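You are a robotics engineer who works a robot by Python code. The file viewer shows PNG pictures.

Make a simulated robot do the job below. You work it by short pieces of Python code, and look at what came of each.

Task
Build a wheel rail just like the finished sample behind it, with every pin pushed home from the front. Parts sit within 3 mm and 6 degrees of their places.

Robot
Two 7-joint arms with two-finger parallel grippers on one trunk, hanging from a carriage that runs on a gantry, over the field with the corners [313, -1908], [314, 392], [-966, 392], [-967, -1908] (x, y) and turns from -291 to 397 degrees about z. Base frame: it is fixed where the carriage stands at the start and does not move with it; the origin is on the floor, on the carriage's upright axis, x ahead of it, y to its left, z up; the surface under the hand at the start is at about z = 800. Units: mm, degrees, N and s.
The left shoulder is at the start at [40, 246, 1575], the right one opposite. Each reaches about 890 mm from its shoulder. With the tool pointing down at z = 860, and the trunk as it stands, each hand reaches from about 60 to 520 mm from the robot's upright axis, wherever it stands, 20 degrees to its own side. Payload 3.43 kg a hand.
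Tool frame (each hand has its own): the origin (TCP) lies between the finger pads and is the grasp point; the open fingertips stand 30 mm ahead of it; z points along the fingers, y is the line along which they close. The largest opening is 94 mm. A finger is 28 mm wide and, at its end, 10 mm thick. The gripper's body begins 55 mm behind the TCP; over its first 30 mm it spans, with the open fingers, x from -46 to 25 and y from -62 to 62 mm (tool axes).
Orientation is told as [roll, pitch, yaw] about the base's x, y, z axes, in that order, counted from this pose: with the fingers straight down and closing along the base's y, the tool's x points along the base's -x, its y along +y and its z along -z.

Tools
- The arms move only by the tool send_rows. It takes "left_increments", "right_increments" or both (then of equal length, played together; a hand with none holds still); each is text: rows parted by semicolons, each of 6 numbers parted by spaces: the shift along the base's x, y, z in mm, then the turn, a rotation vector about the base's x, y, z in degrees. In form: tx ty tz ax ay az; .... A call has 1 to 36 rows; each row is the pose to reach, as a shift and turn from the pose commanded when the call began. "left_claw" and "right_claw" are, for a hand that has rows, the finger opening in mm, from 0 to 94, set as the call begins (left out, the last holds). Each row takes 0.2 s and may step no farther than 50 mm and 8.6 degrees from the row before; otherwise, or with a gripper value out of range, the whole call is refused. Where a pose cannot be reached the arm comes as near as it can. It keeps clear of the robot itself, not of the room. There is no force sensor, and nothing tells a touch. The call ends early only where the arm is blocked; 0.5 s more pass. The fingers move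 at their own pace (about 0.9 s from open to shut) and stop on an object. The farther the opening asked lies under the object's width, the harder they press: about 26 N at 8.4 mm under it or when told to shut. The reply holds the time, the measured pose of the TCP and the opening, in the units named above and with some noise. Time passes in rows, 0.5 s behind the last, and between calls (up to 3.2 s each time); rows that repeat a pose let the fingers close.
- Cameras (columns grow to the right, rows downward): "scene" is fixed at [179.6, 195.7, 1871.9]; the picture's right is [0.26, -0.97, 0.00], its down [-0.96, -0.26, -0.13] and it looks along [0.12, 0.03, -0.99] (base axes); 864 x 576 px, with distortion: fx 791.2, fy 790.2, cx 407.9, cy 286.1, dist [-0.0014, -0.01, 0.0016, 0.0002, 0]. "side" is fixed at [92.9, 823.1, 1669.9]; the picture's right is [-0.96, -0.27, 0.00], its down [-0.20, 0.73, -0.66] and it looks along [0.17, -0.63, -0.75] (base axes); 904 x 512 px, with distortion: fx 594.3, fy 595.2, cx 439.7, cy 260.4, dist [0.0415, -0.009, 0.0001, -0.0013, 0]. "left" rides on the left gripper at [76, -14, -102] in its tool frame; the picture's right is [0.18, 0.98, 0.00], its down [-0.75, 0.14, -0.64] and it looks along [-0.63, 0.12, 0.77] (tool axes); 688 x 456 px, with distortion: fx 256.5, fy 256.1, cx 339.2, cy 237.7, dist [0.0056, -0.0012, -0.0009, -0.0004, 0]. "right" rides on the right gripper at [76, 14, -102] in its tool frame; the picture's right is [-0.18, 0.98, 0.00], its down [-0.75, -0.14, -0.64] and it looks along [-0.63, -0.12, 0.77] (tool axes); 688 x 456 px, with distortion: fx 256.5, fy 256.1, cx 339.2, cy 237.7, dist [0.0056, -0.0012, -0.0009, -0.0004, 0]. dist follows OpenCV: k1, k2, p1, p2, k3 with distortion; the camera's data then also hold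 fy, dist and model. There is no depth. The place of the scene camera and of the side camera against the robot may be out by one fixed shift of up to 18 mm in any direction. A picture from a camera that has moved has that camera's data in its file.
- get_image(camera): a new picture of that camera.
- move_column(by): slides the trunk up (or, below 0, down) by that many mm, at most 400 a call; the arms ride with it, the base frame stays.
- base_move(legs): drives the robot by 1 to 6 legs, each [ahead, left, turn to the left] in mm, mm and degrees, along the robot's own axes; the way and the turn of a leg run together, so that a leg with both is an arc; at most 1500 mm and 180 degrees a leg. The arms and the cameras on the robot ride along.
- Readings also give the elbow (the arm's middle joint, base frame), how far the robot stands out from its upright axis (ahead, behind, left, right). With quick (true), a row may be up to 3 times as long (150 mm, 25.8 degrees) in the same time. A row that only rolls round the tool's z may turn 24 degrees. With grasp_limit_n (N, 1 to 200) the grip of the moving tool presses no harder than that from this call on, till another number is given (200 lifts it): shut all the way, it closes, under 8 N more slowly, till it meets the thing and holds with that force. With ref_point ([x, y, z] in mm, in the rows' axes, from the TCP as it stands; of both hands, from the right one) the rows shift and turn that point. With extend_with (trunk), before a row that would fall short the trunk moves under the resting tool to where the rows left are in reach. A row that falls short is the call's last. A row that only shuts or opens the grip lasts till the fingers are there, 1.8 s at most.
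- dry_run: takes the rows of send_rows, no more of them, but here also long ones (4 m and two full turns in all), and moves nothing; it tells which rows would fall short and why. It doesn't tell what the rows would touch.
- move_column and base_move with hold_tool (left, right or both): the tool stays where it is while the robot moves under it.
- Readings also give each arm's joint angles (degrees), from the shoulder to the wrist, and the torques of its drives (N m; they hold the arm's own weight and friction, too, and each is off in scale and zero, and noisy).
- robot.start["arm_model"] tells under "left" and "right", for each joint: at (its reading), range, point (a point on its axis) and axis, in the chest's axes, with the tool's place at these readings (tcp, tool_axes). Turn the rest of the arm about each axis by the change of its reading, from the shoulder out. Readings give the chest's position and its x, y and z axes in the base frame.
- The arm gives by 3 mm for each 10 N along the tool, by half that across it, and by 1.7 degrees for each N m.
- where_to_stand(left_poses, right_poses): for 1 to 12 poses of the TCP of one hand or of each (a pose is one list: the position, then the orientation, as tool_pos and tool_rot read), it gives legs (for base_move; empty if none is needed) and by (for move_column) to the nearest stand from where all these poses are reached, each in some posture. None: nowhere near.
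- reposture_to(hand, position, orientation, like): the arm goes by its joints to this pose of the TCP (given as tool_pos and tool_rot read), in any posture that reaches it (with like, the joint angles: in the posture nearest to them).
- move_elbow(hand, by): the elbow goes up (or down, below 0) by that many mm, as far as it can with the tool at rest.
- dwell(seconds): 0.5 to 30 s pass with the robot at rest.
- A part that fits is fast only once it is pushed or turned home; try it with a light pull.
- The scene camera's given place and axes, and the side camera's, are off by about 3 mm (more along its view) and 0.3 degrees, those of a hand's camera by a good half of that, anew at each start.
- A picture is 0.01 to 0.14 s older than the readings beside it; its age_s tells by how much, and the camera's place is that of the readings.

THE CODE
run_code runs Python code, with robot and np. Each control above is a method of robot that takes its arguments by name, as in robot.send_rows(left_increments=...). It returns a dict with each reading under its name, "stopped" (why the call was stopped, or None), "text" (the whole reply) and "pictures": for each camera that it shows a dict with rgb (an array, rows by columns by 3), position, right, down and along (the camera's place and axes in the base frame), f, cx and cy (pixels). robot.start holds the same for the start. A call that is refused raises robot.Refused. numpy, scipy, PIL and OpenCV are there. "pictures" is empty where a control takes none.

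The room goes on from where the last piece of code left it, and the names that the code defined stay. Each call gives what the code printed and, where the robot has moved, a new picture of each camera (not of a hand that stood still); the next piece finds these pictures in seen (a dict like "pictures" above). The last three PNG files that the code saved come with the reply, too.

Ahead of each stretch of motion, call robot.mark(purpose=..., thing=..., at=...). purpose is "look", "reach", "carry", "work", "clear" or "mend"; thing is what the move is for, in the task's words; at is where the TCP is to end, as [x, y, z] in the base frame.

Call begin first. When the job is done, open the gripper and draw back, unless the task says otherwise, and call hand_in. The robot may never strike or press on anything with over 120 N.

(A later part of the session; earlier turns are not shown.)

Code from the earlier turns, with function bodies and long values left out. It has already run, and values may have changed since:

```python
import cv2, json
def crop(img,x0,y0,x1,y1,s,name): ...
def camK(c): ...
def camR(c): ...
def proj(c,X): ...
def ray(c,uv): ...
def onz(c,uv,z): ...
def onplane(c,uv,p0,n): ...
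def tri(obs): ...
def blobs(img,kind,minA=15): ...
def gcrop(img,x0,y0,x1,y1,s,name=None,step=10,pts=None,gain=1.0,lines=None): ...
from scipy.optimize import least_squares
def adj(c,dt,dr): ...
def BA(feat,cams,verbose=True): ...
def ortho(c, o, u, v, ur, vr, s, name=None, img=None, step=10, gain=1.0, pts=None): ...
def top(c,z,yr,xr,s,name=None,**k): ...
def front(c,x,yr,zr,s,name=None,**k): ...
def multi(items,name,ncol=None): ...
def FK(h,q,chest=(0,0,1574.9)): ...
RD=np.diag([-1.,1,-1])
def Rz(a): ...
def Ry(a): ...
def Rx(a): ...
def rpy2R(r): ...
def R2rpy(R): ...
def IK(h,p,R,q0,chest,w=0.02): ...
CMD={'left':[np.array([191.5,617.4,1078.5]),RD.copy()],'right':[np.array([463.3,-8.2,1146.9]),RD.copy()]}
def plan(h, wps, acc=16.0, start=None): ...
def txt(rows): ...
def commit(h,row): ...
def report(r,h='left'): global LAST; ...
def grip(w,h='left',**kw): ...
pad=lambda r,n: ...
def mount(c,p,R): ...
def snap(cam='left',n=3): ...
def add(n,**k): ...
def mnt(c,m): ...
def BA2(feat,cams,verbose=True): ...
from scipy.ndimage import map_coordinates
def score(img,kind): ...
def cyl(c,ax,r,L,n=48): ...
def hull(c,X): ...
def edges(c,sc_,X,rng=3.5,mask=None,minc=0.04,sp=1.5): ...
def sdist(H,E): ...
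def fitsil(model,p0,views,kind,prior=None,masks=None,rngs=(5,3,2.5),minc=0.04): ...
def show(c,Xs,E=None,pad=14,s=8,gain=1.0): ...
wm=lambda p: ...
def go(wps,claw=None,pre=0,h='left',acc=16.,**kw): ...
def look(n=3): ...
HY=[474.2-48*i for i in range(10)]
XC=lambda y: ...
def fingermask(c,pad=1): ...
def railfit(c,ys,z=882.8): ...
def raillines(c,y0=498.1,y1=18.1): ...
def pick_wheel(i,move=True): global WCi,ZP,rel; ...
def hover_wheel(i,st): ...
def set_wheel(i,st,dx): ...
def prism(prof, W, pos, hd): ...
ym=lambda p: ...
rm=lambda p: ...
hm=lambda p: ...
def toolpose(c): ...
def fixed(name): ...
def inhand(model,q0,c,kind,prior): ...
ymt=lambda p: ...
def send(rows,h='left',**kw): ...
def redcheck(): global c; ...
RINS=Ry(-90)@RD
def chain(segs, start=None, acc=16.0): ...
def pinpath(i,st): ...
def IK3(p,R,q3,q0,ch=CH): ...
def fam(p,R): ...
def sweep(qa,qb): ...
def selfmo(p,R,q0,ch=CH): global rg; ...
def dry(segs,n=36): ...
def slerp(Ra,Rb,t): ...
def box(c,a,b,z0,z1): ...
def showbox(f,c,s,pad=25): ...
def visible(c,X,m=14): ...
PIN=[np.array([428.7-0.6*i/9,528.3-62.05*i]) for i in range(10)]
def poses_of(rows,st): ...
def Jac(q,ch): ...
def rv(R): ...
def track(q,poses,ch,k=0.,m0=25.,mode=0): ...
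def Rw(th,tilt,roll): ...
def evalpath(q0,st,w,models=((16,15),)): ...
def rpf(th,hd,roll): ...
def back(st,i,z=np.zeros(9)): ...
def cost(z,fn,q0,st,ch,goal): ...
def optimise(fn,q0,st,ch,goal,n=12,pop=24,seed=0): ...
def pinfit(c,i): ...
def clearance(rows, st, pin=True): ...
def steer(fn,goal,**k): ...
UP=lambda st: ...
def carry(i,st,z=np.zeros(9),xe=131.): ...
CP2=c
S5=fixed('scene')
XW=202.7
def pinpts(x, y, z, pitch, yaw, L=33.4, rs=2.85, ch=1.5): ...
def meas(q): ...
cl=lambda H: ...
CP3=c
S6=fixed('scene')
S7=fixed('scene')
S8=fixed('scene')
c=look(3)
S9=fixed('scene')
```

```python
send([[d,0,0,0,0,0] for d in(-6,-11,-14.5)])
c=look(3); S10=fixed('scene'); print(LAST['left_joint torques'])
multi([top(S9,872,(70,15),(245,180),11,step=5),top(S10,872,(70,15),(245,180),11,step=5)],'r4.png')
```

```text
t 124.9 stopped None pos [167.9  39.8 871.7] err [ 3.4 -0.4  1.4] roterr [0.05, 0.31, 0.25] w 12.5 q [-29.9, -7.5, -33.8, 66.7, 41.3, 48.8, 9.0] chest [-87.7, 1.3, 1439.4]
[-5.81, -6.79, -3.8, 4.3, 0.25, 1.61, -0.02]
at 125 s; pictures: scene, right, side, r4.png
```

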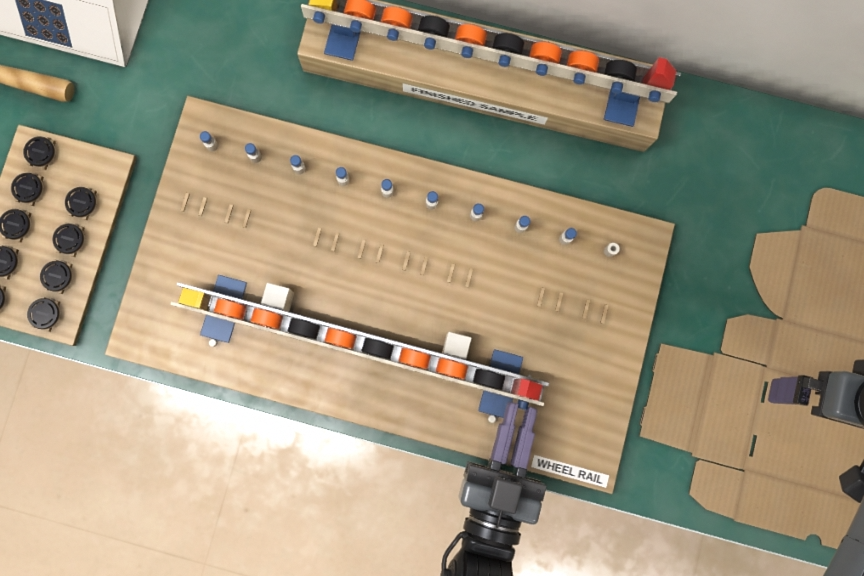

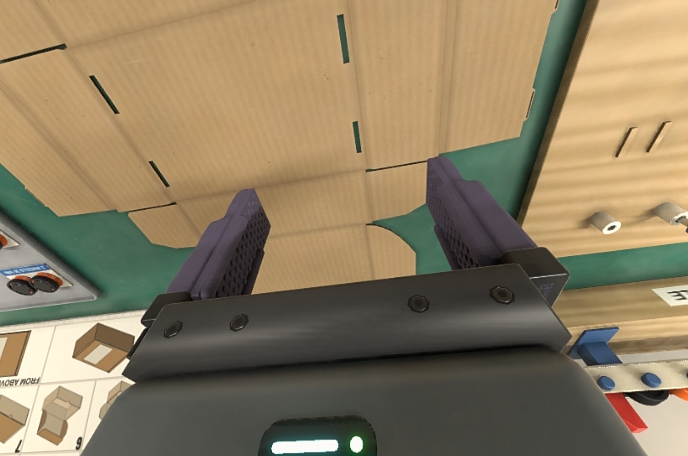

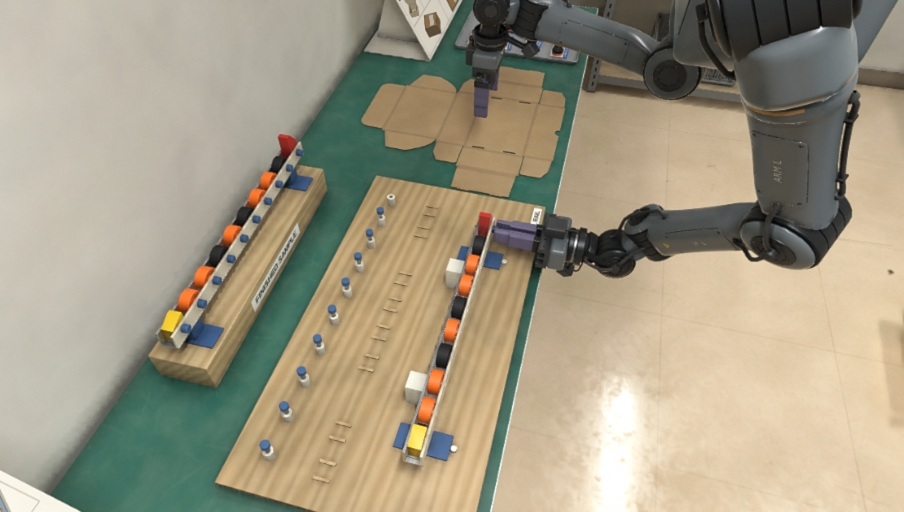

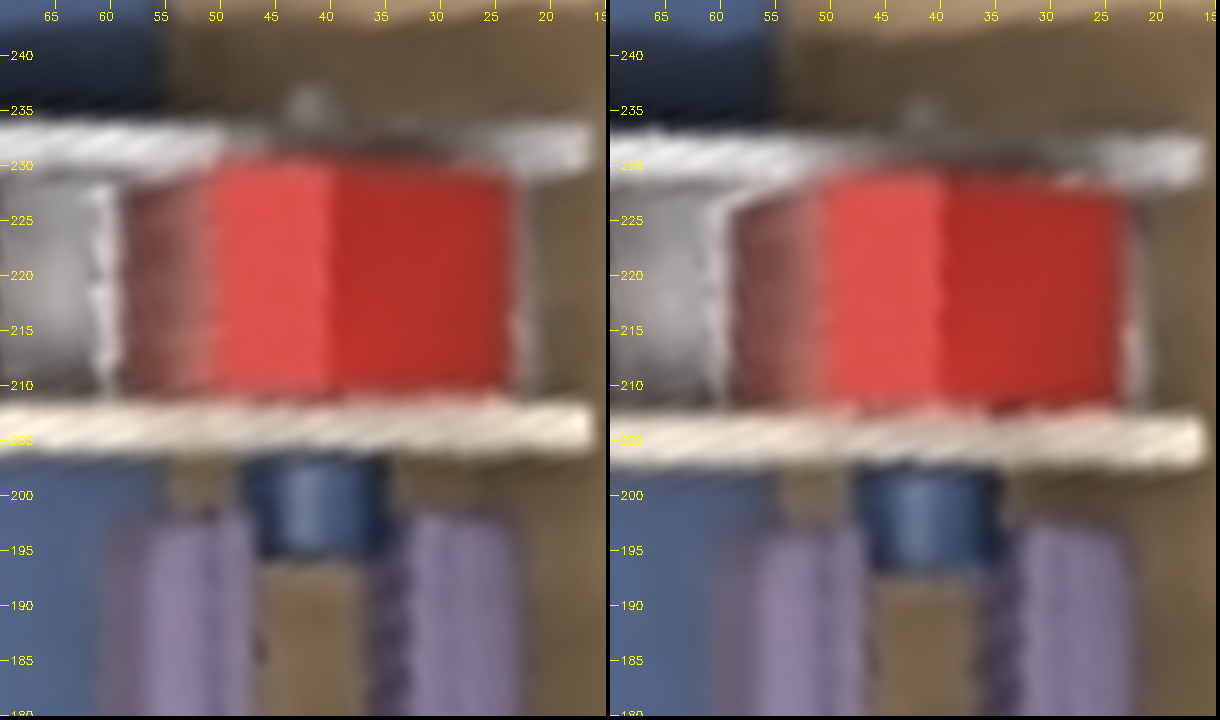

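```python
robot.mark(purpose='clear',thing='pin',at=CMD['left'][0].tolist())
grip(26)
def samp(c,P):
    uv=proj(c,np.array(P).reshape(-1,3)); g=c['rgb'].astype(float)
    return np.stack([map_coordinates(g[...,k],[uv[:,1],uv[:,0]],order=3,prefilter=True) for k in range(3)],1).reshape(*np.array(P).shape[:-1],3)
def edge(x,v,lo,hi,sg,w=8):
    d=sg*(v[w:]-v[:-w]); xm=(x[w:]+x[:-w])/2; m=(xm>lo)&(xm<hi); d=np.where(m,d,-1e9); k=np.argmax(d)
    ww=np.clip(d-.6*d[k],0,None); a=k;b=k
    while a>0 and ww[a-1]>0:a-=1
    while b<len(ww)-1 and ww[b+1]>0:b+=1
    return (ww[a:b+1]*xm[a:b+1]).sum()/ww[a:b+1].sum()
def scenemeas(S,st):
    xs=np.arange(140,215,.1); ys=np.arange(HY[st]-24,HY[st]+24,.5)
    G=samp(S,[[(x,y,872.5) for x in xs] for y in ys]); B=np.clip(G[...,2]-G[...,0]-8,0,None)*(G[...,1]>G[...,0]+4)
    pr=np.convolve(B[np.abs(ys-HY[st])<3.5].mean(0),np.ones(80)/80,'same'); pr[xs>203]=0
    if st in(1,8):pass
    xc=xs[np.argmax(pr)]; by=B[:,np.abs(xs-xc-2)<1.5].mean(1)*(np.abs(ys-HY[st])<11); yc=(by*ys).sum()/by.sum()
    mid_=np.abs(ys-yc)<2; 
    xt=edge(xs,G[mid_][...,0].mean(0),xc-8,xc-2,-1)
    far=(np.abs(ys-yc)>9)&(np.abs(ys-yc)<21)
    xw=edge(xs,G[far].sum(2).mean(0),200,207,1)
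    return xw-xt,yc,xw,xt
for S_ in(S5,S6,S7,S8,S9,S10): print(np.round(scenemeas(S_,9),2))
def handmeas(c,D):
    # D: wall to the top of the head, from the scene camera
    g=c['rgb'].astype(float).mean(2); vs=np.arange(145,225,.1)
    col=lambda u0,u1:np.mean([map_coordinates(g,[vs,np.full_like(vs,u)],order=3) for u in np.arange(u0,u1+.1,.5)],0)
    pr=col(342,344); v0=edge(vs,pr,179,191,-1); v1=edge(vs,pr,v0+24,v0+31,1)
    tp,tR=toolpose(c); xu=XW-(D-9.6); a=tR[:,2]; pit=np.degrees(np.arcsin(a[2])); yaw=np.degrees(np.arcsin(a[1]))
    y=tp[1]+a[1]*(xu-tp[0])-.2
    def m(z):
        H=hull(c,pinpts(xu,y,z[0],pit,yaw)[0]); return [H[:,1].min()-v0,H[:,1].max()-v1]
    s=least_squares(m,[tp[2]]); h,sh,t=pinpts(xu,y,s.x[0],pit,yaw,ch=3)
    sub=cv2.GaussianBlur(g,(0,0),.7)[152:171,333:351]; vv,uu=np.unravel_index(np.argmin(sub),sub.shape); u=333.+uu
    for it in range(3):
        vt=edge(vs,col(u-1,u+1),150,152+vv+.5,-1); us=np.arange(u-7,u+7,.1)
        row=np.mean([map_coordinates(g,[np.full_like(us,vt+k),us],order=3) for k in(.8,1.4,2)],0); w=np.clip(np.percentile(row,80)-row,0,None); w=np.clip(w-.4*w.max(),0,None); u=(w*us).sum()/w.sum()
    hole=onplane(c,(u,vt+4.3),(XW,0,0),(1,0,0))
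    ring=proj(c,cyl(hole,(1,0,0),4.1,0.01)[:48])
    im=gcrop(c['rgb'],322,150,366,218,9,step=5,lines=[cl(hull(c,h)),cl(hull(c,sh)),cl(ring)],gain=1.2)
    print('head v',round(v0,1),round(v1,1),'res',np.round(s.fun,1),'hole px',round(u,1),round(vt+4.3,1),'hole',hole,'tip to hole',np.round(hole-t,2))
    return hole-t,im
a=handmeas(CP2,scenemeas(S5,9)[0]); b=handmeas(CP3,scenemeas(S6,9)[0]); multi([a[1],b[1]],'r4.png')
```

```text
t 125.9 stopped None pos [163.7  40.3 870.5] err [-0.8  0.1  0.2] roterr [0.04, 0.31, 0.05] w 26.6 q [-30.2, -7.5, -33.9, 66.7, 41.4, 49.2, 9.1] chest [-88.0, -0.1, 1438.6]
[ 49.4  41.9 203.5 154.1]
[ 46.8  42.9 203.4 156.6]
[ 31.8  41.7 203.5 171.8]
[ 11.2  41.4 204.1 192.9]
[ 10.3  41.4 204.  193.7]
[ 10.5  41.5 202.9 192.4]
head v 184.0 211.1 res [-0.1  0.1] hole px 342.2 160.6 hole [202.7  40.7 871.6] tip to hole [ 6.4 -0.6 -3.7]
head v 184.0 214.8 res [ 1.7 -1.9] hole px 340.0 167.2 hole [202.7  40.2 871.8] tip to hole [ 3.8 -1.4 -0.8]
at 126 s; pictures: scene, left, side, r4.png
```

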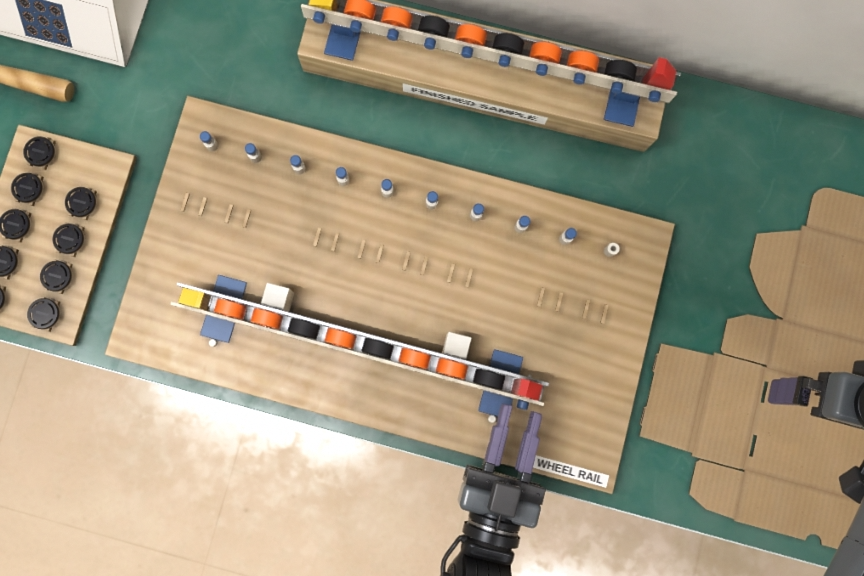

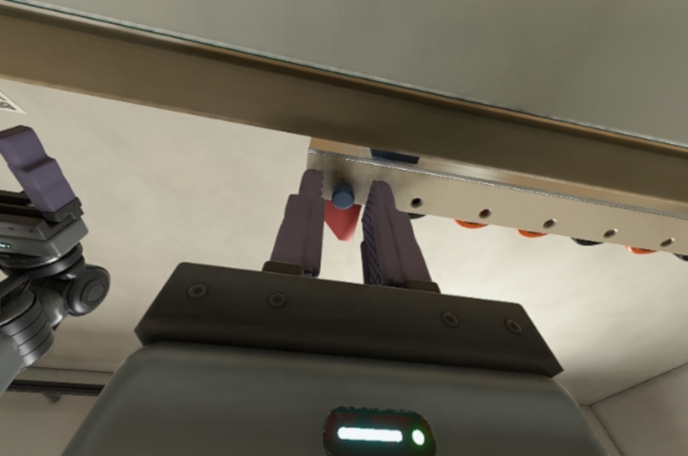

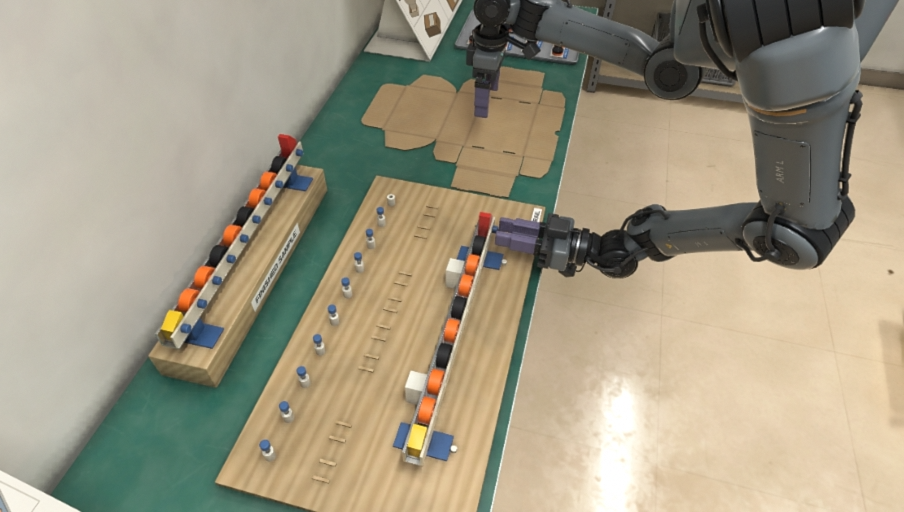

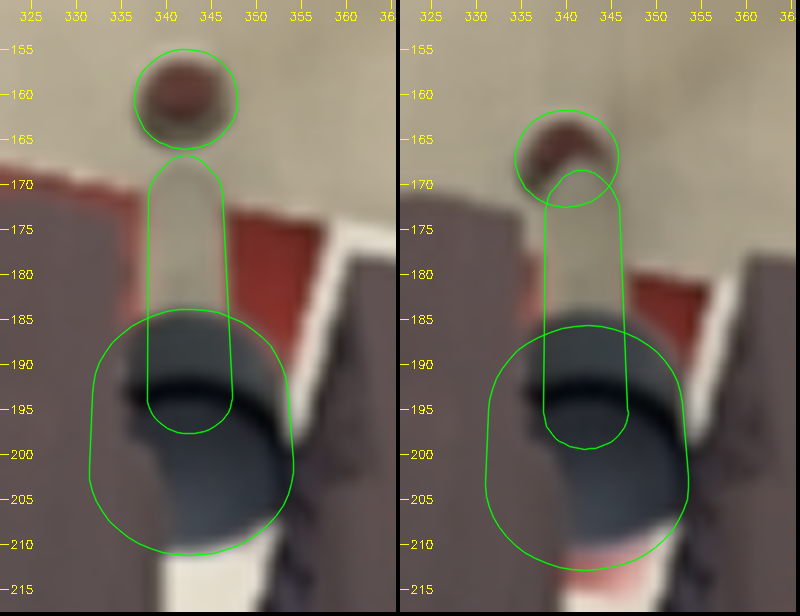

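```python
def handmeas(c,D):
    g=c['rgb'].astype(float).mean(2); vs=np.arange(145,225,.1)
    col=lambda u0,u1:np.mean([map_coordinates(g,[vs,np.full_like(vs,u)],order=3) for u in np.arange(u0,u1+.1,.5)],0)
    v0=edge(vs,col(342,344),179,190,-1)
    tp,tR=toolpose(c); xu=XW-(D-10.2); a=tR[:,2]; pit=np.degrees(np.arcsin(a[2])); yaw=np.degrees(np.arcsin(a[1]))
    y=tp[1]+a[1]*(xu-tp[0])-.2
    s=least_squares(lambda z:[hull(c,pinpts(xu,y,z[0],pit,yaw)[0])[:,1].min()-v0],[tp[2]]); h,sh,t=pinpts(xu,y,s.x[0],pit,yaw,ch=3)
    sub=cv2.GaussianBlur(g,(0,0),.7)[152:171,334:351]; vv,uu=np.unravel_index(np.argmin(sub),sub.shape); u=334.+uu
    for it in range(3):
        vt=edge(vs,col(u-1,u+1),150,152+vv+.5,-1); us=np.arange(u-7,u+7,.1)
        row=np.mean([map_coordinates(g,[np.full_like(us,vt+k),us],order=3) for k in(.8,1.4,2)],0); w=np.clip(np.percentile(row,80)-row,0,None); w=np.clip(w-.4*w.max(),0,None); u=(w*us).sum()/w.sum()
    hole=onplane(c,(u,vt+4.3),(XW,0,0),(1,0,0))
    ring=proj(c,cyl(hole,(1,0,0),4.1,0.01)[:48])
    im=gcrop(c['rgb'],322,150,366,218,8,step=5,lines=[cl(hull(c,h)),cl(hull(c,sh)),cl(ring)],gain=1.2)
    print('head v',round(v0,1),'hole px',round(u,1),round(vt+4.3,1),'hole',hole,'tip to hole',np.round(hole-t,2))
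    return hole-t,np.hstack([im,gcrop(c['rgb'],322,150,366,218,8,step=5,gain=1.2)])
HZ=871.2; RI=Ry(-0.3)@Rz(0.1)@RINS
def carry(i,st,z=np.zeros(9),xe=131.5):
    x,y=CMD['left'][0][:2]; Y=HY[st]-1.2; up=UP(st); f=lambda t:y+(Y-y)*t
    return [((x,y,938),None,22,22),((370,f(.2)+z[6],960),rpf(22,z[0],z[3]),50,45),((250,f(.65)+z[7],965+up),rpf(50,z[1],z[4]),60,45),
            ((128,Y+z[8],930+up),rpf(76,z[2],z[5]),36,45),((117,Y,HZ),RI,9,35),((xe,Y,HZ),None,0,8)]
def back(st,i,z=np.zeros(9)):
    x,y=PIN[i]; p=CMD['left'][0]; Y=p[1]; up=UP(st); f=lambda t:y+(Y-y)*t
    return [((138,Y,p[2]+2),None,14,25),((146,Y+z[8],925+up),rpf(76,z[2],z[5]),30,45),((260,f(.65)+z[7],950+up),rpf(48,z[1],z[4]),60,45),((385,f(.15)+z[6],940),rpf(15,z[0],z[3]),40,45),((x-.8,y,922),RD,12,40),((x-.8,y,901),None,0,20)]
def fetch(i,goal):
    w=steer(lambda z:back(i+1,i,z),goal)
    robot.mark(purpose='reach',thing='pin',at=[*PIN[i],881])
    go(w)
    c=look(); q,T,e,n=pinfit(c,i); tp,tR=toolpose(c); d=q[:3]-tp; p=CMD['left'][0]; ez=LAST['left_tool_pos'][2]-p[2]
    print('pin',q[:2],'in tool',T,round(e,2),n); assert e<.35 and n>20 and np.abs(d[:2]).max()<5
    t=np.array([p[0]+d[0],p[1]+d[1],881-.5*ez])
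    go([((t[0],t[1],893),None,4,10),(t,None,0,8)])
    c=look(2); q,T,e,n=pinfit(c,i); print('at grip',T,round(e,2)); assert abs(T[0])<4 and abs(T[1])<2.5
    r=grip(0); assert 11.5<r['left_width']<14.5
def bring(i,goal):
    global DD,DV
    w=steer(lambda z:carry(i,i,z),goal)
    robot.mark(purpose='carry',thing='pin',at=[170,HY[i]-1,870.5])
    go(w)
    c=look(4); S_=fixed('scene'); DD,yc,xw,xt=scenemeas(S_,i); print('scene D',round(DD,2),'y',round(yc,2),'vs',round(HY[i]-.75,2))
    DV,im=handmeas(c,DD)
    return [im,top(S_,872,(HY[i]+25,HY[i]-25),(240,150),6,step=10)]
fetch(8,10); ims=bring(8,20); multi(ims,'r4.png')
```

```text
steer [-23. -25.  -1.  -3.   5.   0.   3.   6.  -0.] 20 22 expect [ 21. -11. -24.  63.  16. -87.  10.] step 13.0 clear 13
22 rows t 130.6 stopped None pos [427.5  30.1 900.2] err [ 0.1 -1.8 -0.8] roterr [-0.0, 0.1, -0.1] w 26.6 q [21.6, -11.0, -23.6, 62.5, 15.0, -86.7, 10.9] chest [-88.1, -0.1, 1438.4]
pin [427.4  31.2] in tool [ 0.9 -0.2 39.5] 0.07 47
3 rows t 131.6 stopped None pos [426.2  30.5 882.5] err [-0.2 -1.2  1.1] roterr [-0.0, 0.0, -0.1] w 26.6 q [21.7, -11.6, -22.8, 59.2, 14.5, -83.5, 10.9] chest [-88.1, -0.1, 1438.4]
at grip [-1.6  0.3 23. ] 0.05
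t 132.4 stopped None pos [425.2  31.1 880.6] err [-1.2 -0.6 -0.8] roterr [-0.0, 0.0, -0.1] w 12.4 q [21.6, -11.5, -22.7, 59.4, 14.5, -83.6, 10.9] chest [-88.1, -0.1, 1438.4]
steer [-30. -22.  -0.  -3.   7.  -1.   1.   9.  -2.] 21 23 expect [-39.  -6. -23.  75.  24.  53.   0.] step 13.0 clear 13
23 rows t 137.4 stopped None pos [130.5  88.7 871.2] err [-1.  -0.3  0. ] roterr [0.4, 0.33, -0.2] w 12.3 q [-37.9, -4.2, -25.9, 74.1, 29.6, 52.0, 4.2] chest [-88.0, -0.1, 1438.8]
scene D 48.72 y 90.18 vs 89.45
head v 187.1 hole px 341.0 168.4 hole [202.7  89.6 873.5] tip to hole [ 5.1 -0.5 -0.4]
at 137 s; pictures: scene, left, side, r4.png
```

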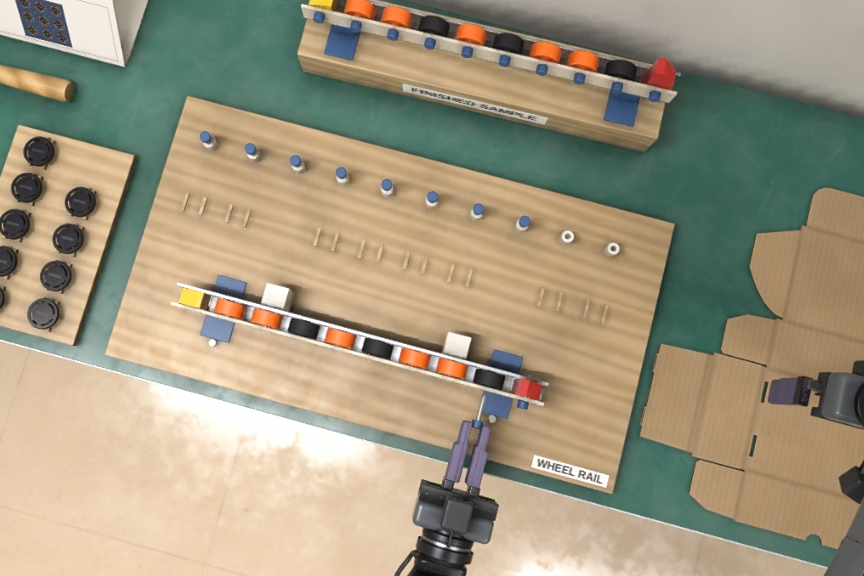

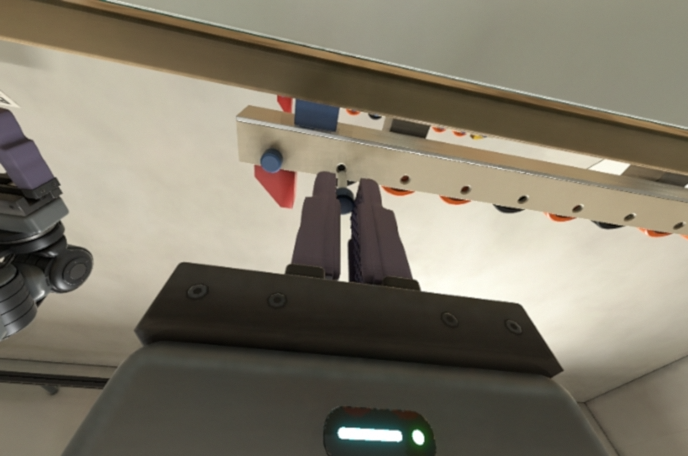

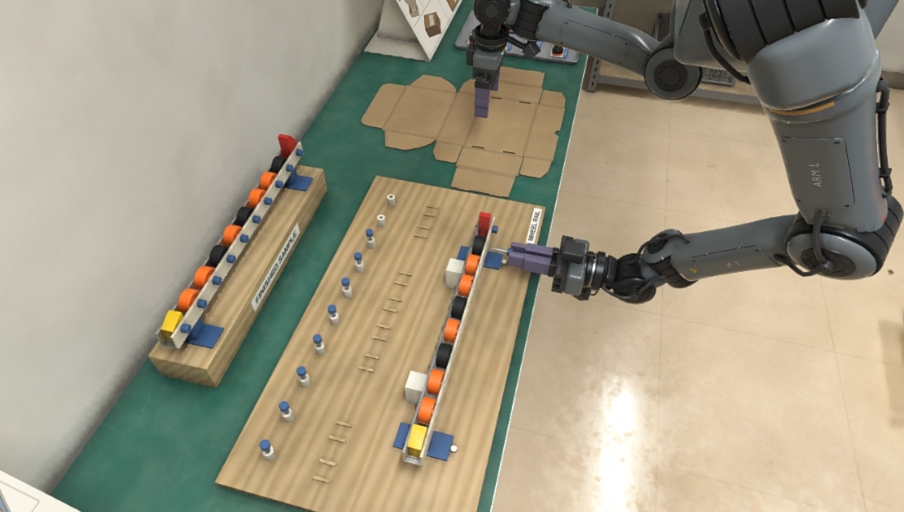

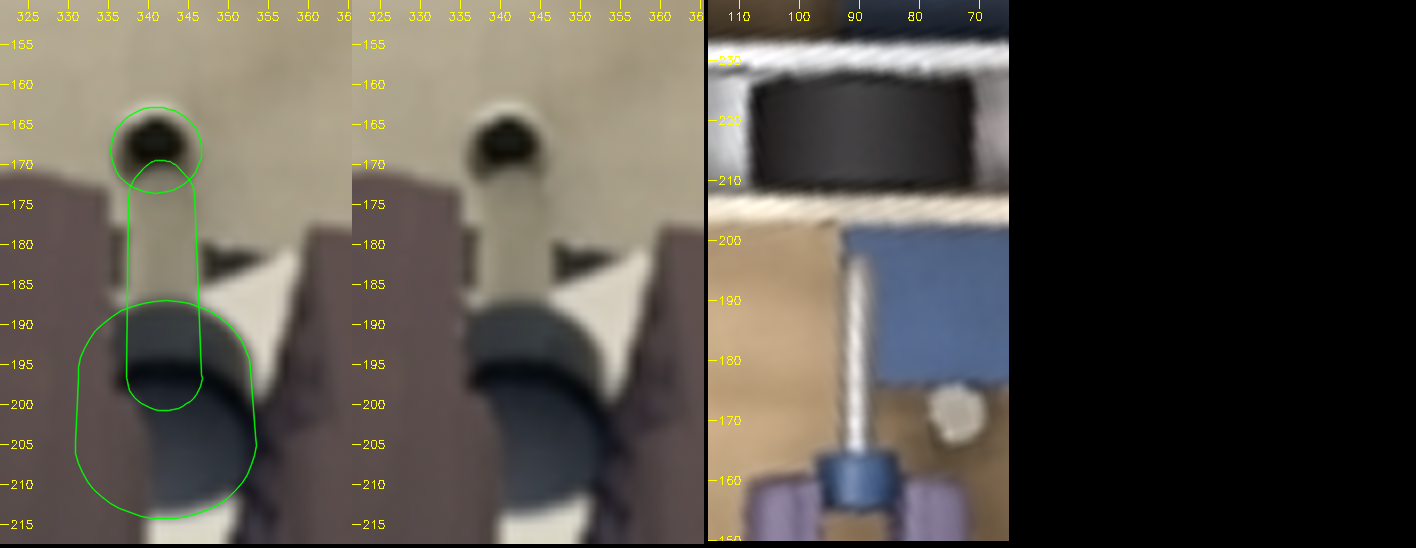

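```python
def push(i):
    global DD
    dy,dz=DV[1],DV[2]-.15; g=DV[0]; assert abs(dy)<3.5 and abs(dz)<3.5 and 2<g<10
    p=CMD['left'][0]; robot.mark(purpose='work',thing='pin',at=[p[0]+DD-10,p[1]+dy,p[2]+dz])
    xs=[min(1.5,g-2),g-.5,g+3,g+7,g+11]
    send([[x,dy,dz,0,0,0] for x in xs])
    D1=scenemeas(fixed('scene'),i)[0]; print('entered',round(DD-D1,1),'of',round(xs[-1],1))
    assert DD-D1>xs[-1]-3.5
    L=D1-10.3+.8
    send([[x,0,0,0,0,0] for x in[4,9,14]+list(np.linspace(18,L+10.5,5))])
    S1_=fixed('scene'); D2=scenemeas(S1_,i)[0]; tq=LAST['left_joint torques'][0]; print('pressed: D',round(D2,2),'torque',tq); over=10.5
    if D2>10.75:
        send([[x,0,0,0,0,0] for x in(2,4)]); over+=4
        S1_=fixed('scene'); D2=scenemeas(S1_,i)[0]; print('pressed more: D',round(D2,2),'torque',LAST['left_joint torques'][0])
    ims=[top(S1_,872,(HY[i]+22,HY[i]-22),(243,183),7,step=10)]
    multi(ims,'r5.png'); assert D2<10.8
    send([[-x,0,0,0,0,0] for x in(.4*(over+4.3),.78*(over+4.3),over+4.3)])
    S2_=fixed('scene'); D3=scenemeas(S2_,i)[0]; print('pulled: D',round(D3,2),'torque',LAST['left_joint torques'][0])
    ims.append(top(S2_,872,(HY[i]+22,HY[i]-22),(243,183),7,step=10)); multi(ims,'r5.png'); assert D3<10.9
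    robot.mark(purpose='clear',thing='pin',at=CMD['left'][0].tolist())
    grip(26)
    return ims
a=push(8)
```

```text
t 138.7 stopped None pos [147.8  89.2 870.4] err [ 0.2  0.7 -0.3] roterr [0.4, 0.34, -0.3] w 12.3 q [-36.3, -4.3, -25.8, 74.1, 29.3, 50.4, 3.8] chest [-88.1, 0.0, 1438.8]
entered 16.6 of 16.1
t 140.5 stopped None pos [171.1  88.3 869.2] err [-9.6 -0.2 -1.5] roterr [0.18, -0.05, -0.1] w 12.3 q [-33.3, -4.7, -25.2, 73.3, 28.6, 48.7, 3.8] chest [-89.6, -0.6, 1439.4]
pressed: D 11.53 torque 3.88
t 141.2 stopped None pos [173.7  88.9 870.4] err [-11.    0.4  -0.3] roterr [0.09, 0.27, -0.0] w 12.6 q [-33.1, -4.6, -25.3, 73.6, 28.4, 48.1, 3.7] chest [-89.7, -0.8, 1439.3]
pressed more: D 11.69 torque 6.04
Traceback (most recent call last):
  File "code77", line 24, in <module>
    a=push(8)
  File "code77", line 17, in push
    multi(ims,'r5.png'); assert D2<10.8
                                ^^^^^^^
AssertionError
at 141 s; pictures: scene, right, left, side, r5.png
```

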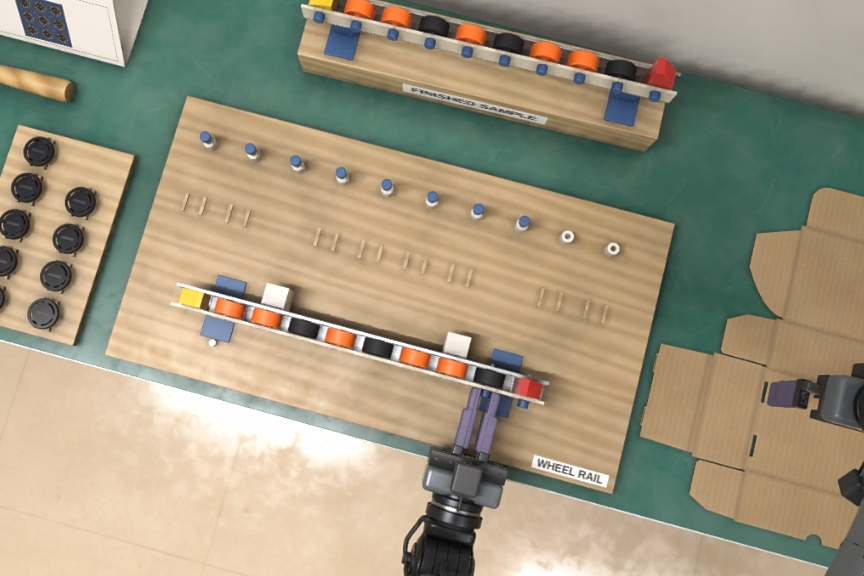

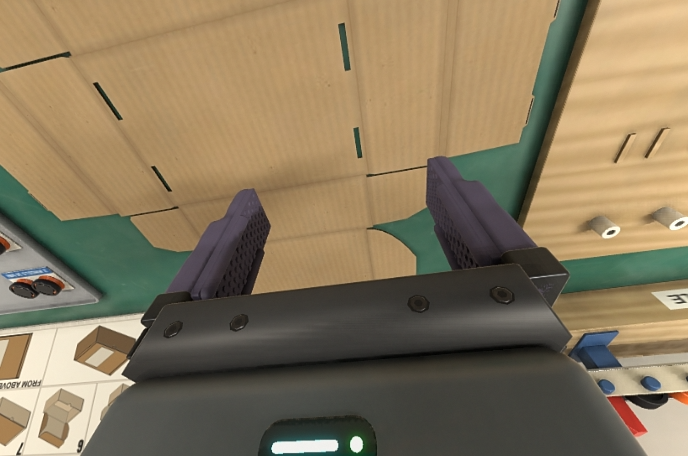

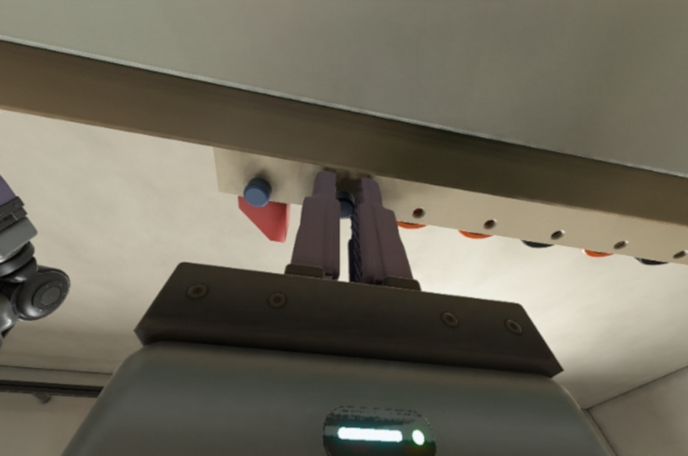

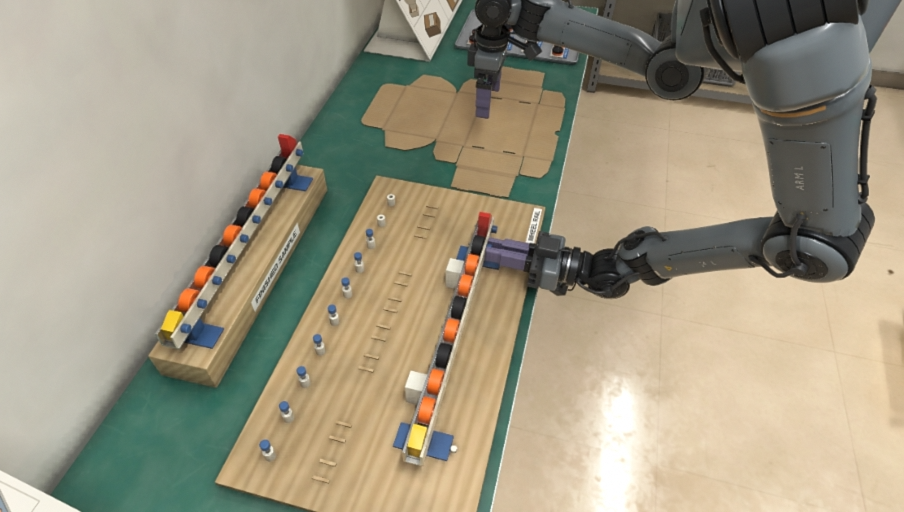

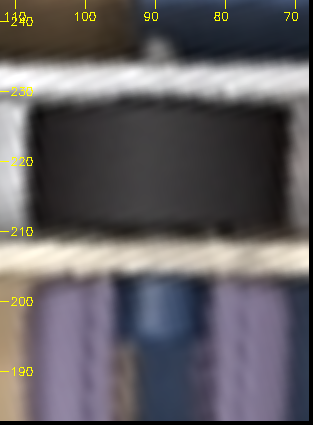

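```python
def homemeas(S,st):
    xs=np.arange(180,242,.1); ys=np.arange(HY[st]-24,HY[st]+24,.5); yc=HY[st]-.7
    G=samp(S,[[(x,y,872.5) for x in xs] for y in ys])
    far=(np.abs(ys-yc)>9)&(np.abs(ys-yc)<21); xw=edge(xs,G[far].sum(2).mean(0),200,207,1)
    pr=G[np.abs(ys-yc)<2].mean(0); d=np.linalg.norm(np.gradient(pr,axis=0),axis=1)
    xt=edge(xs,np.cumsum(d),xw-14.5,xw-8,1)
    return xw-xt
print([round(homemeas(s_,9),2) for s_ in(S8,S9,S10)])
S_=fixed('scene'); print(homemeas(S_,8),homemeas(S_,9)); im0=top(S_,872,(HY[8]+22,HY[9]-22),(243,183),8,step=10)
p=CMD['left'][0]; print(p)
tot=p[0]-(LAST['left_tool_pos'][0]-4.8)
send([[-x*tot,0,0,0,0,0] for x in(.4,.78,1)])
S_=fixed('scene'); print(homemeas(S_,8),LAST['left_joint torques'])
multi([im0,top(S_,872,(HY[8]+22,HY[9]-22),(243,183),8,step=10)],'r5.png')
```

```text
[np.float64(10.59), np.float64(10.41), np.float64(10.12)]
9.021056846596196 10.22336216955813
[184.7  88.5 870.7]
t 142.1 stopped None pos [172.   89.2 869.7] err [ 3.1  0.7 -1. ] roterr [0.09, 0.27, -0.2] w 12.5 q [-33.9, -4.5, -25.4, 73.9, 28.5, 48.3, 3.7] chest [-89.0, -0.0, 1439.1]
8.841355847878162 [-5.91, -4.4, -3.77, 6.05, 0.35, 2.22, -0.11]
at 142 s; pictures: scene, right, side, r5.png
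```

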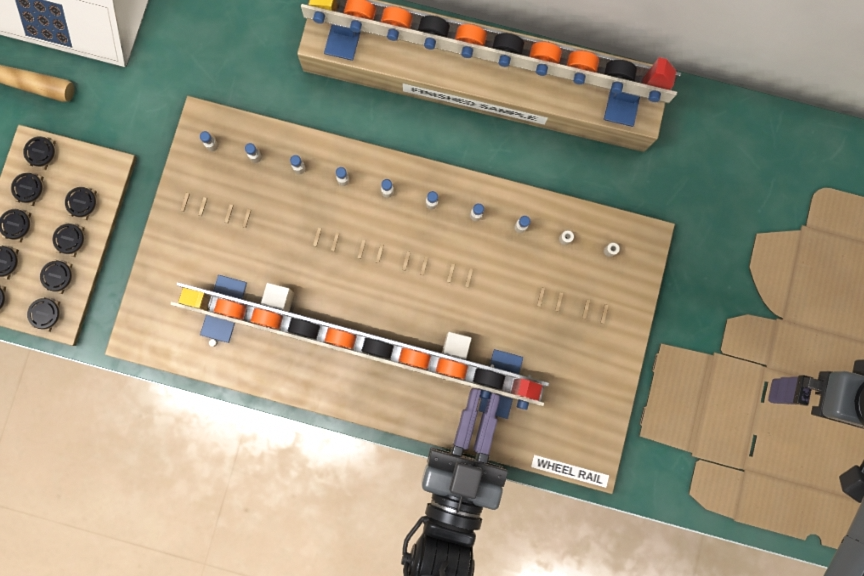

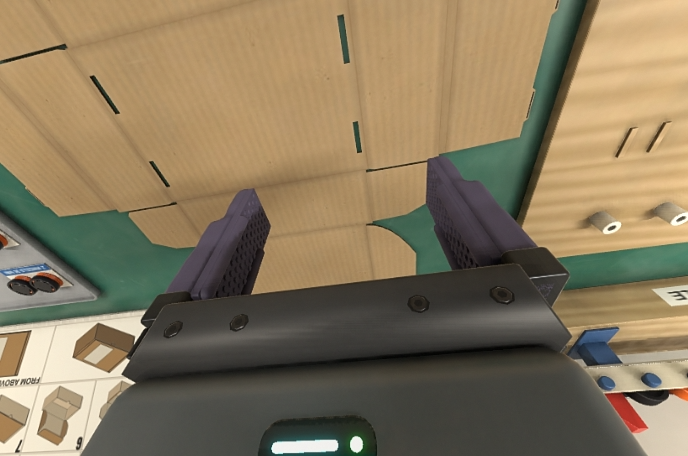

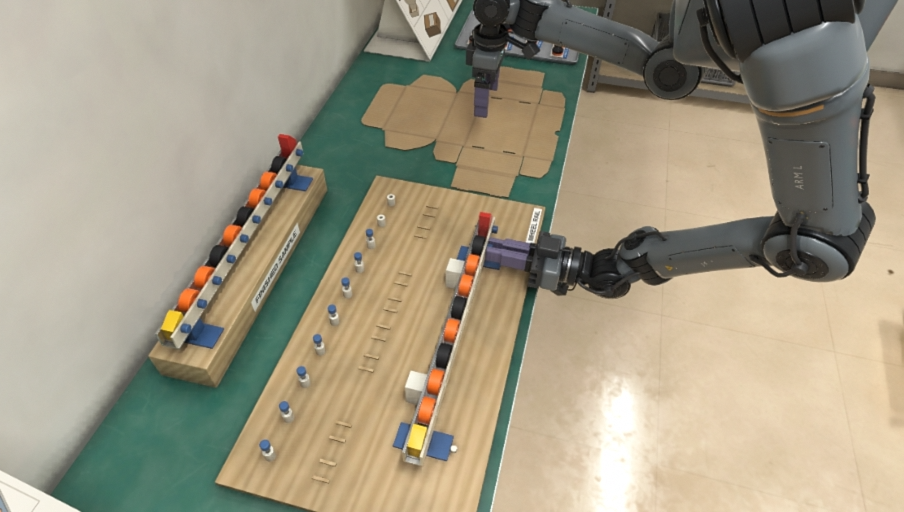

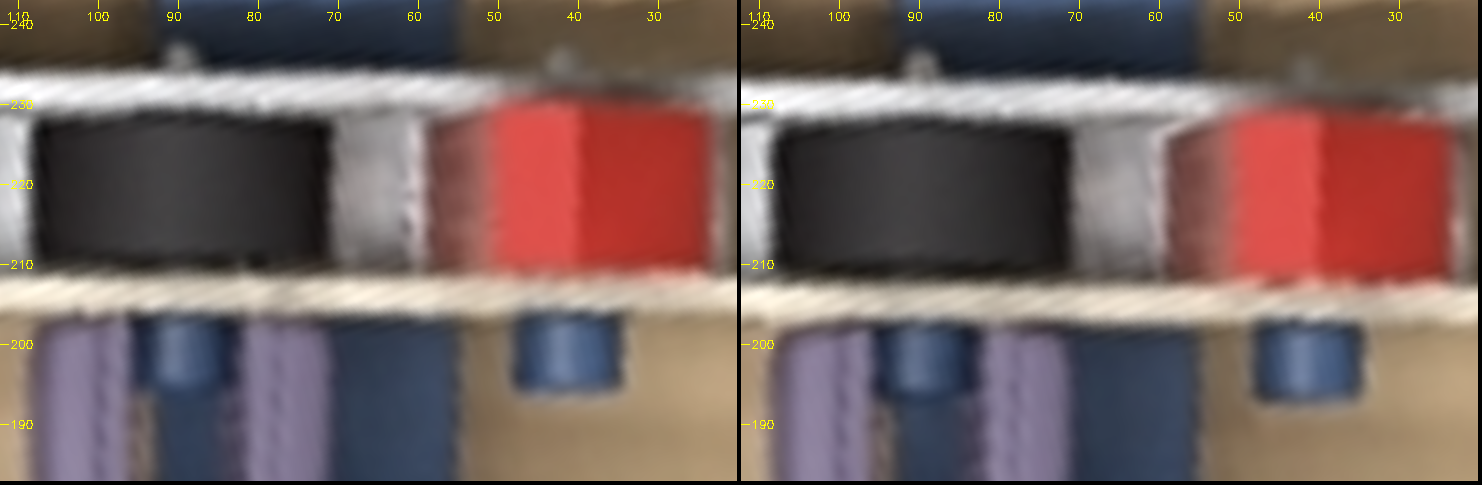

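```python
robot.mark(purpose='clear',thing='pin',at=CMD['left'][0].tolist())
grip(26)
def fetch(i,goal):
    w=steer(lambda z:back(i+1,i,z),goal)
    robot.mark(purpose='reach',thing='pin',at=[*PIN[i],881.5])
    go(w)
    c=look(); q,T,e,n=pinfit(c,i); tp,tR=toolpose(c); d=q[:3]-tp; p=CMD['left'][0]; ez=LAST['left_tool_pos'][2]-p[2]
    print('pin',q[:2],'in tool',T,round(e,2),n); assert e<.35 and n>20 and np.abs(d[:2]).max()<5
    t=np.array([p[0]+d[0]+.7,p[1]+d[1],881.6-.4*ez])
    go([((t[0],t[1],893),None,4,10),(t,None,0,8)])
    c=look(2); q,T,e,n=pinfit(c,i); print('at grip',T,round(e,2)); assert abs(T[0])<4 and abs(T[1])<2.5
    r=grip(0); assert 11.5<r['left_width']<14.5
def bring(i,goal):
    global DD,DV,SY
    w=steer(lambda z:carry(i,i,z),goal)
    robot.mark(purpose='carry',thing='pin',at=[170,HY[i]-1,870.5])
    go(w)
    c=look(4); S_=fixed('scene'); DD,yc,xw,xt=scenemeas(S_,i); SY=HY[i]-.6-yc; print('scene D',round(DD,2),'dy',round(SY,2))
    DV,im=handmeas(c,DD)
    ims=[im,top(S_,872,(HY[i]+25,HY[i]-25),(240,150),6,step=10)]; multi(ims,'r4.png'); return ims
def push(i,meas=None):
    meas=meas or (lambda S_:scenemeas(S_,i)[0])
    dy,dz=DV[1],DV[2]-.15; g=DV[0]; assert abs(dy)<3.5 and abs(dz)<3.5 and 2<g<10 and abs(dy-SY)<1.2
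    p=CMD['left'][0]; robot.mark(purpose='work',thing='pin',at=[p[0]+DD-10,p[1]+dy,p[2]+dz])
    xs=[min(1.5,g-2),g-.5,g+3,g+7,g+11]
    send([[x,dy,dz,0,0,0] for x in xs])
    D1=scenemeas(fixed('scene'),i)[0]; print('entered',round(DD-D1,1),'of',round(xs[-1],1))
    assert abs(DD-D1-xs[-1])<3.5
    L=D1-10.3+.8
    send([[x,0,0,0,0,0] for x in[4,9,14]+list(np.linspace(18,L+11.3,5))])
    S1_=fixed('scene'); D2=meas(S1_); print('pressed: D',round(D2,2),'torque',LAST['left_joint torques'][0])
    ims=[top(S1_,872,(HY[i]+20,HY[i]-62),(243,183),7,step=10)]
    multi(ims,'r5.png'); assert D2<10.8
    return ims+pull(i,meas)
def pull(i,meas):
    tot=CMD['left'][0][0]-(LAST['left_tool_pos'][0]-4.6); tot=float(np.clip(tot,12.5,17))
    send([[-x*tot,0,0,0,0,0] for x in(.4,.78,1)])
    S2_=fixed('scene'); D3=meas(S2_); print('pulled: D',round(D3,2),'torque',LAST['left_joint torques'][0])
    ims=[top(S2_,872,(HY[i]+20,HY[i]-62),(243,183),7,step=10)]; multi(ims,'r6.png'); assert D3<10.95
    robot.mark(purpose='clear',thing='pin',at=CMD['left'][0].tolist())
    grip(26)
    return ims
import os
def cycle(i,g1,g2,meas=None):
    fetch(i,g1); a=bring(i,g2); b=push(i,meas)
    for f in('r5.png','r6.png'): os.remove(f)
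    multi([a[0][:424],*b],'r4.png')
cycle(7,8,18)
```

```text
t 143.0 stopped None pos [170.1  88.4 871.2] err [ 1.2 -0.1  0.5] roterr [0.1, 0.31, -0.2] w 26.5 q [-34.2, -4.4, -25.5, 74.3, 28.5, 48.3, 3.7] chest [-89.5, 0.3, 1438.7]
steer [-23. -18.  -1.  -1.   6.   1.   5.   4.  -0.] 19 22 expect [ 18.  -7. -18.  70.  12. -89.   7.] step 14.0 clear 6
Traceback (most recent call last):
  File "code79", line 49, in <module>
    cycle(7,8,18)
    ~~~~~^^^^^^^^
  File "code79", line 46, in cycle
    fetch(i,g1); a=bring(i,g2); b=push(i,meas)
    ~~~~~^^^^^^
  File "code79", line 5, in fetch
    w=steer(lambda z:back(i+1,i,z),goal)
  File "code66", line 26, in steer
    assert C<45 and cl>10
           ^^^^^^^^^^^^^^
AssertionError
at 143 s; pictures: scene, left, side
```

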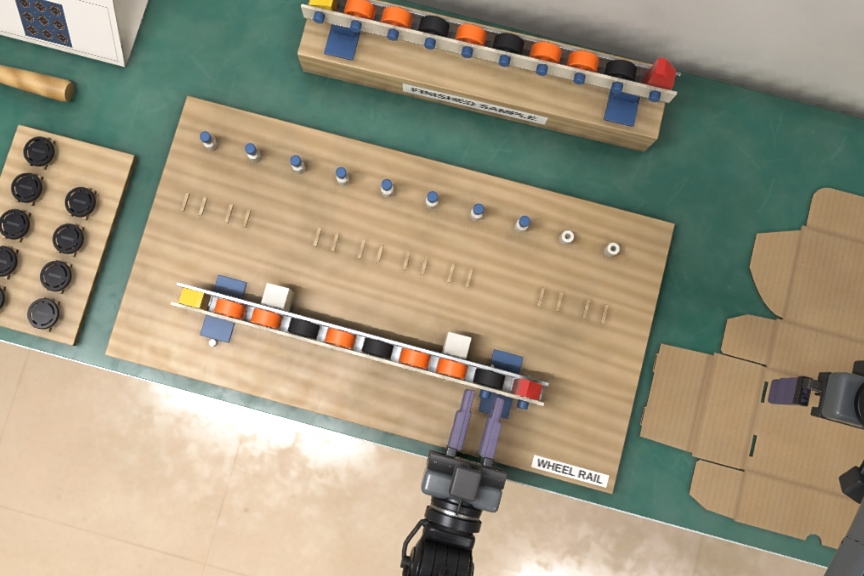

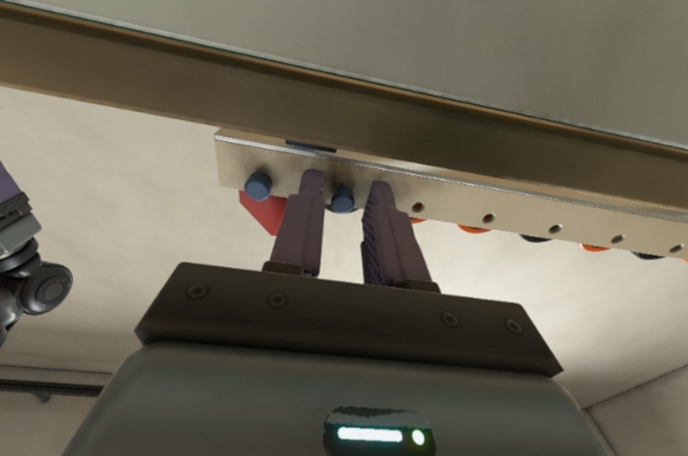

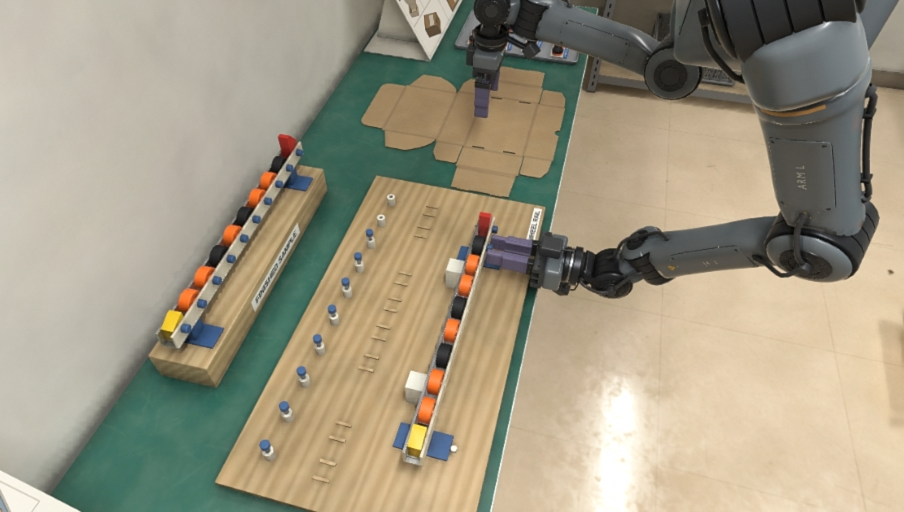

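```python
def steer(fn,goal,**k):
    q=np.array(LAST['left_joint angles']); ch=np.array([-89.3,0.1,LAST['chest position'][2]]); st=[CMD['left'][0].copy(),CMD['left'][1].copy()]
    z=optimise(fn,q,st,ch,goal,**k); C,Q,rows=cost(z,fn,q,st,ch,goal); pin='carry' in fn.__code__.co_names
    cl_=clearance(rows if pin else rows[1:],st,pin)
    print('steer',z.round(0),round(C),len(rows),'expect',Q[-1].round(0),'step',np.abs(np.diff(Q,axis=0)).max().round(0),'clear',round(cl_))
    assert C<45 and cl_>10
    return fn(z)
cycle(7,8,18)
```

```text
steer [-23. -18.  -1.  -1.   6.   1.   5.   4.  -0.] 19 22 expect [ 18.  -7. -18.  70.  12. -89.   7.] step 14.0 clear 6
Traceback (most recent call last):
  File "code80", line 9, in <module>
    cycle(7,8,18)
    ~~~~~^^^^^^^^
  File "code79", line 46, in cycle
    fetch(i,g1); a=bring(i,g2); b=push(i,meas)
    ~~~~~^^^^^^
  File "code79", line 5, in fetch
    w=steer(lambda z:back(i+1,i,z),goal)
  File "code80", line 7, in steer
    assert C<45 and cl_>10
           ^^^^^^^^^^^^^^^
AssertionError
at 143 s; pictures: none, as the robot has not moved
```

```python
UP=lambda st:27 if st==9 else 24 if st==8 else 5
cycle(7,8,18)
```

```text
steer [-21. -18.  -1.  -6.   4.  -0.   2.   5.  -2.] 19 22 expect [ 18.  -7. -18.  70.  13. -89.   7.] step 14.0 clear 16
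22 rows t 147.8 stopped None pos [427.4  93.4 902.1] err [-0.  -0.5  1.1] roterr [-0.3, 0.2, -0.1] w 26.5 q [17.9, -6.6, -17.8, 70.0, 12.0, -89.1, 6.9] chest [-89.5, 0.3, 1438.6]
pin [426.9  93.6] in tool [-0.5 -0.3 42.6] 0.07 49
3 rows t 148.6 stopped None pos [427.6  94.  882.5] err [-0.8  0.7  1.3] roterr [-0.3, 0.2, -0.2] w 26.5 q [18.6, -7.3, -16.9, 65.6, 11.5, -85.5, 6.8] chest [-89.6, 0.3, 1438.6]
at grip [ 2.  -0.4 20.1] 0.09
t 149.4 stopped None pos [427.6  93.7 882.6] err [-0.8  0.4  1.4] roterr [0.1, 0.1, -0.4] w 12.4 q [18.8, -7.2, -17.6, 65.4, 11.7, -85.7, 7.1] chest [-89.6, 0.3, 1438.6]
steer [-26. -14.  -1.  -1.   4.   0.   1.   2.   1.] 19 22 expect [-41.  -3. -18.  79.  19.  52.   2.] step 15.0 clear 13
22 rows t 154.3 stopped None pos [131.  138.2 872.8] err [-0.5  1.2  1.6] roterr [-0.15, 0.43, 0.1] w 12.4 q [-41.6, -2.9, -16.9, 79.5, 17.6, 51.5, 0.6] chest [-89.6, 0.3, 1438.6]
scene D 48.67 dy -1.45
head v 183.3 hole px 341.3 165.1 hole [202.7 137.9 873.7] tip to hole [ 5.1 -0.7 -0.5]
t 155.7 stopped None pos [147.7 136.7 871.7] err [0.1 0.4 1.1] roterr [-0.08, 0.36, -0.2] w 12.4 q [-39.7, -3.1, -16.7, 79.0, 17.4, 50.2, 0.4] chest [-89.6, 0.3, 1438.6]
entered 16.1 of 16.1
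t 157.7 stopped None pos [174.6 138.5 870.8] err [-7.3  2.2  0.2] roterr [0.22, 0.1, -0.0] w 12.6 q [-36.4, -3.4, -16.4, 78.1, 17.1, 48.1, 0.0] chest [-89.9, 0.4, 1439.1]
pressed: D 13.18 torque 2.27
Traceback (most recent call last):
  File "code81", line 3, in <module>
    cycle(7,8,18)
    ~~~~~^^^^^^^^
  File "code79", line 46, in cycle
    fetch(i,g1); a=bring(i,g2); b=push(i,meas)
                                  ~~~~^^^^^^^^
  File "code79", line 34, in push
    multi(ims,'r5.png'); assert D2<10.8
                                ^^^^^^^
AssertionError
at 158 s; pictures: scene, left, side, r4.png, r5.png
```

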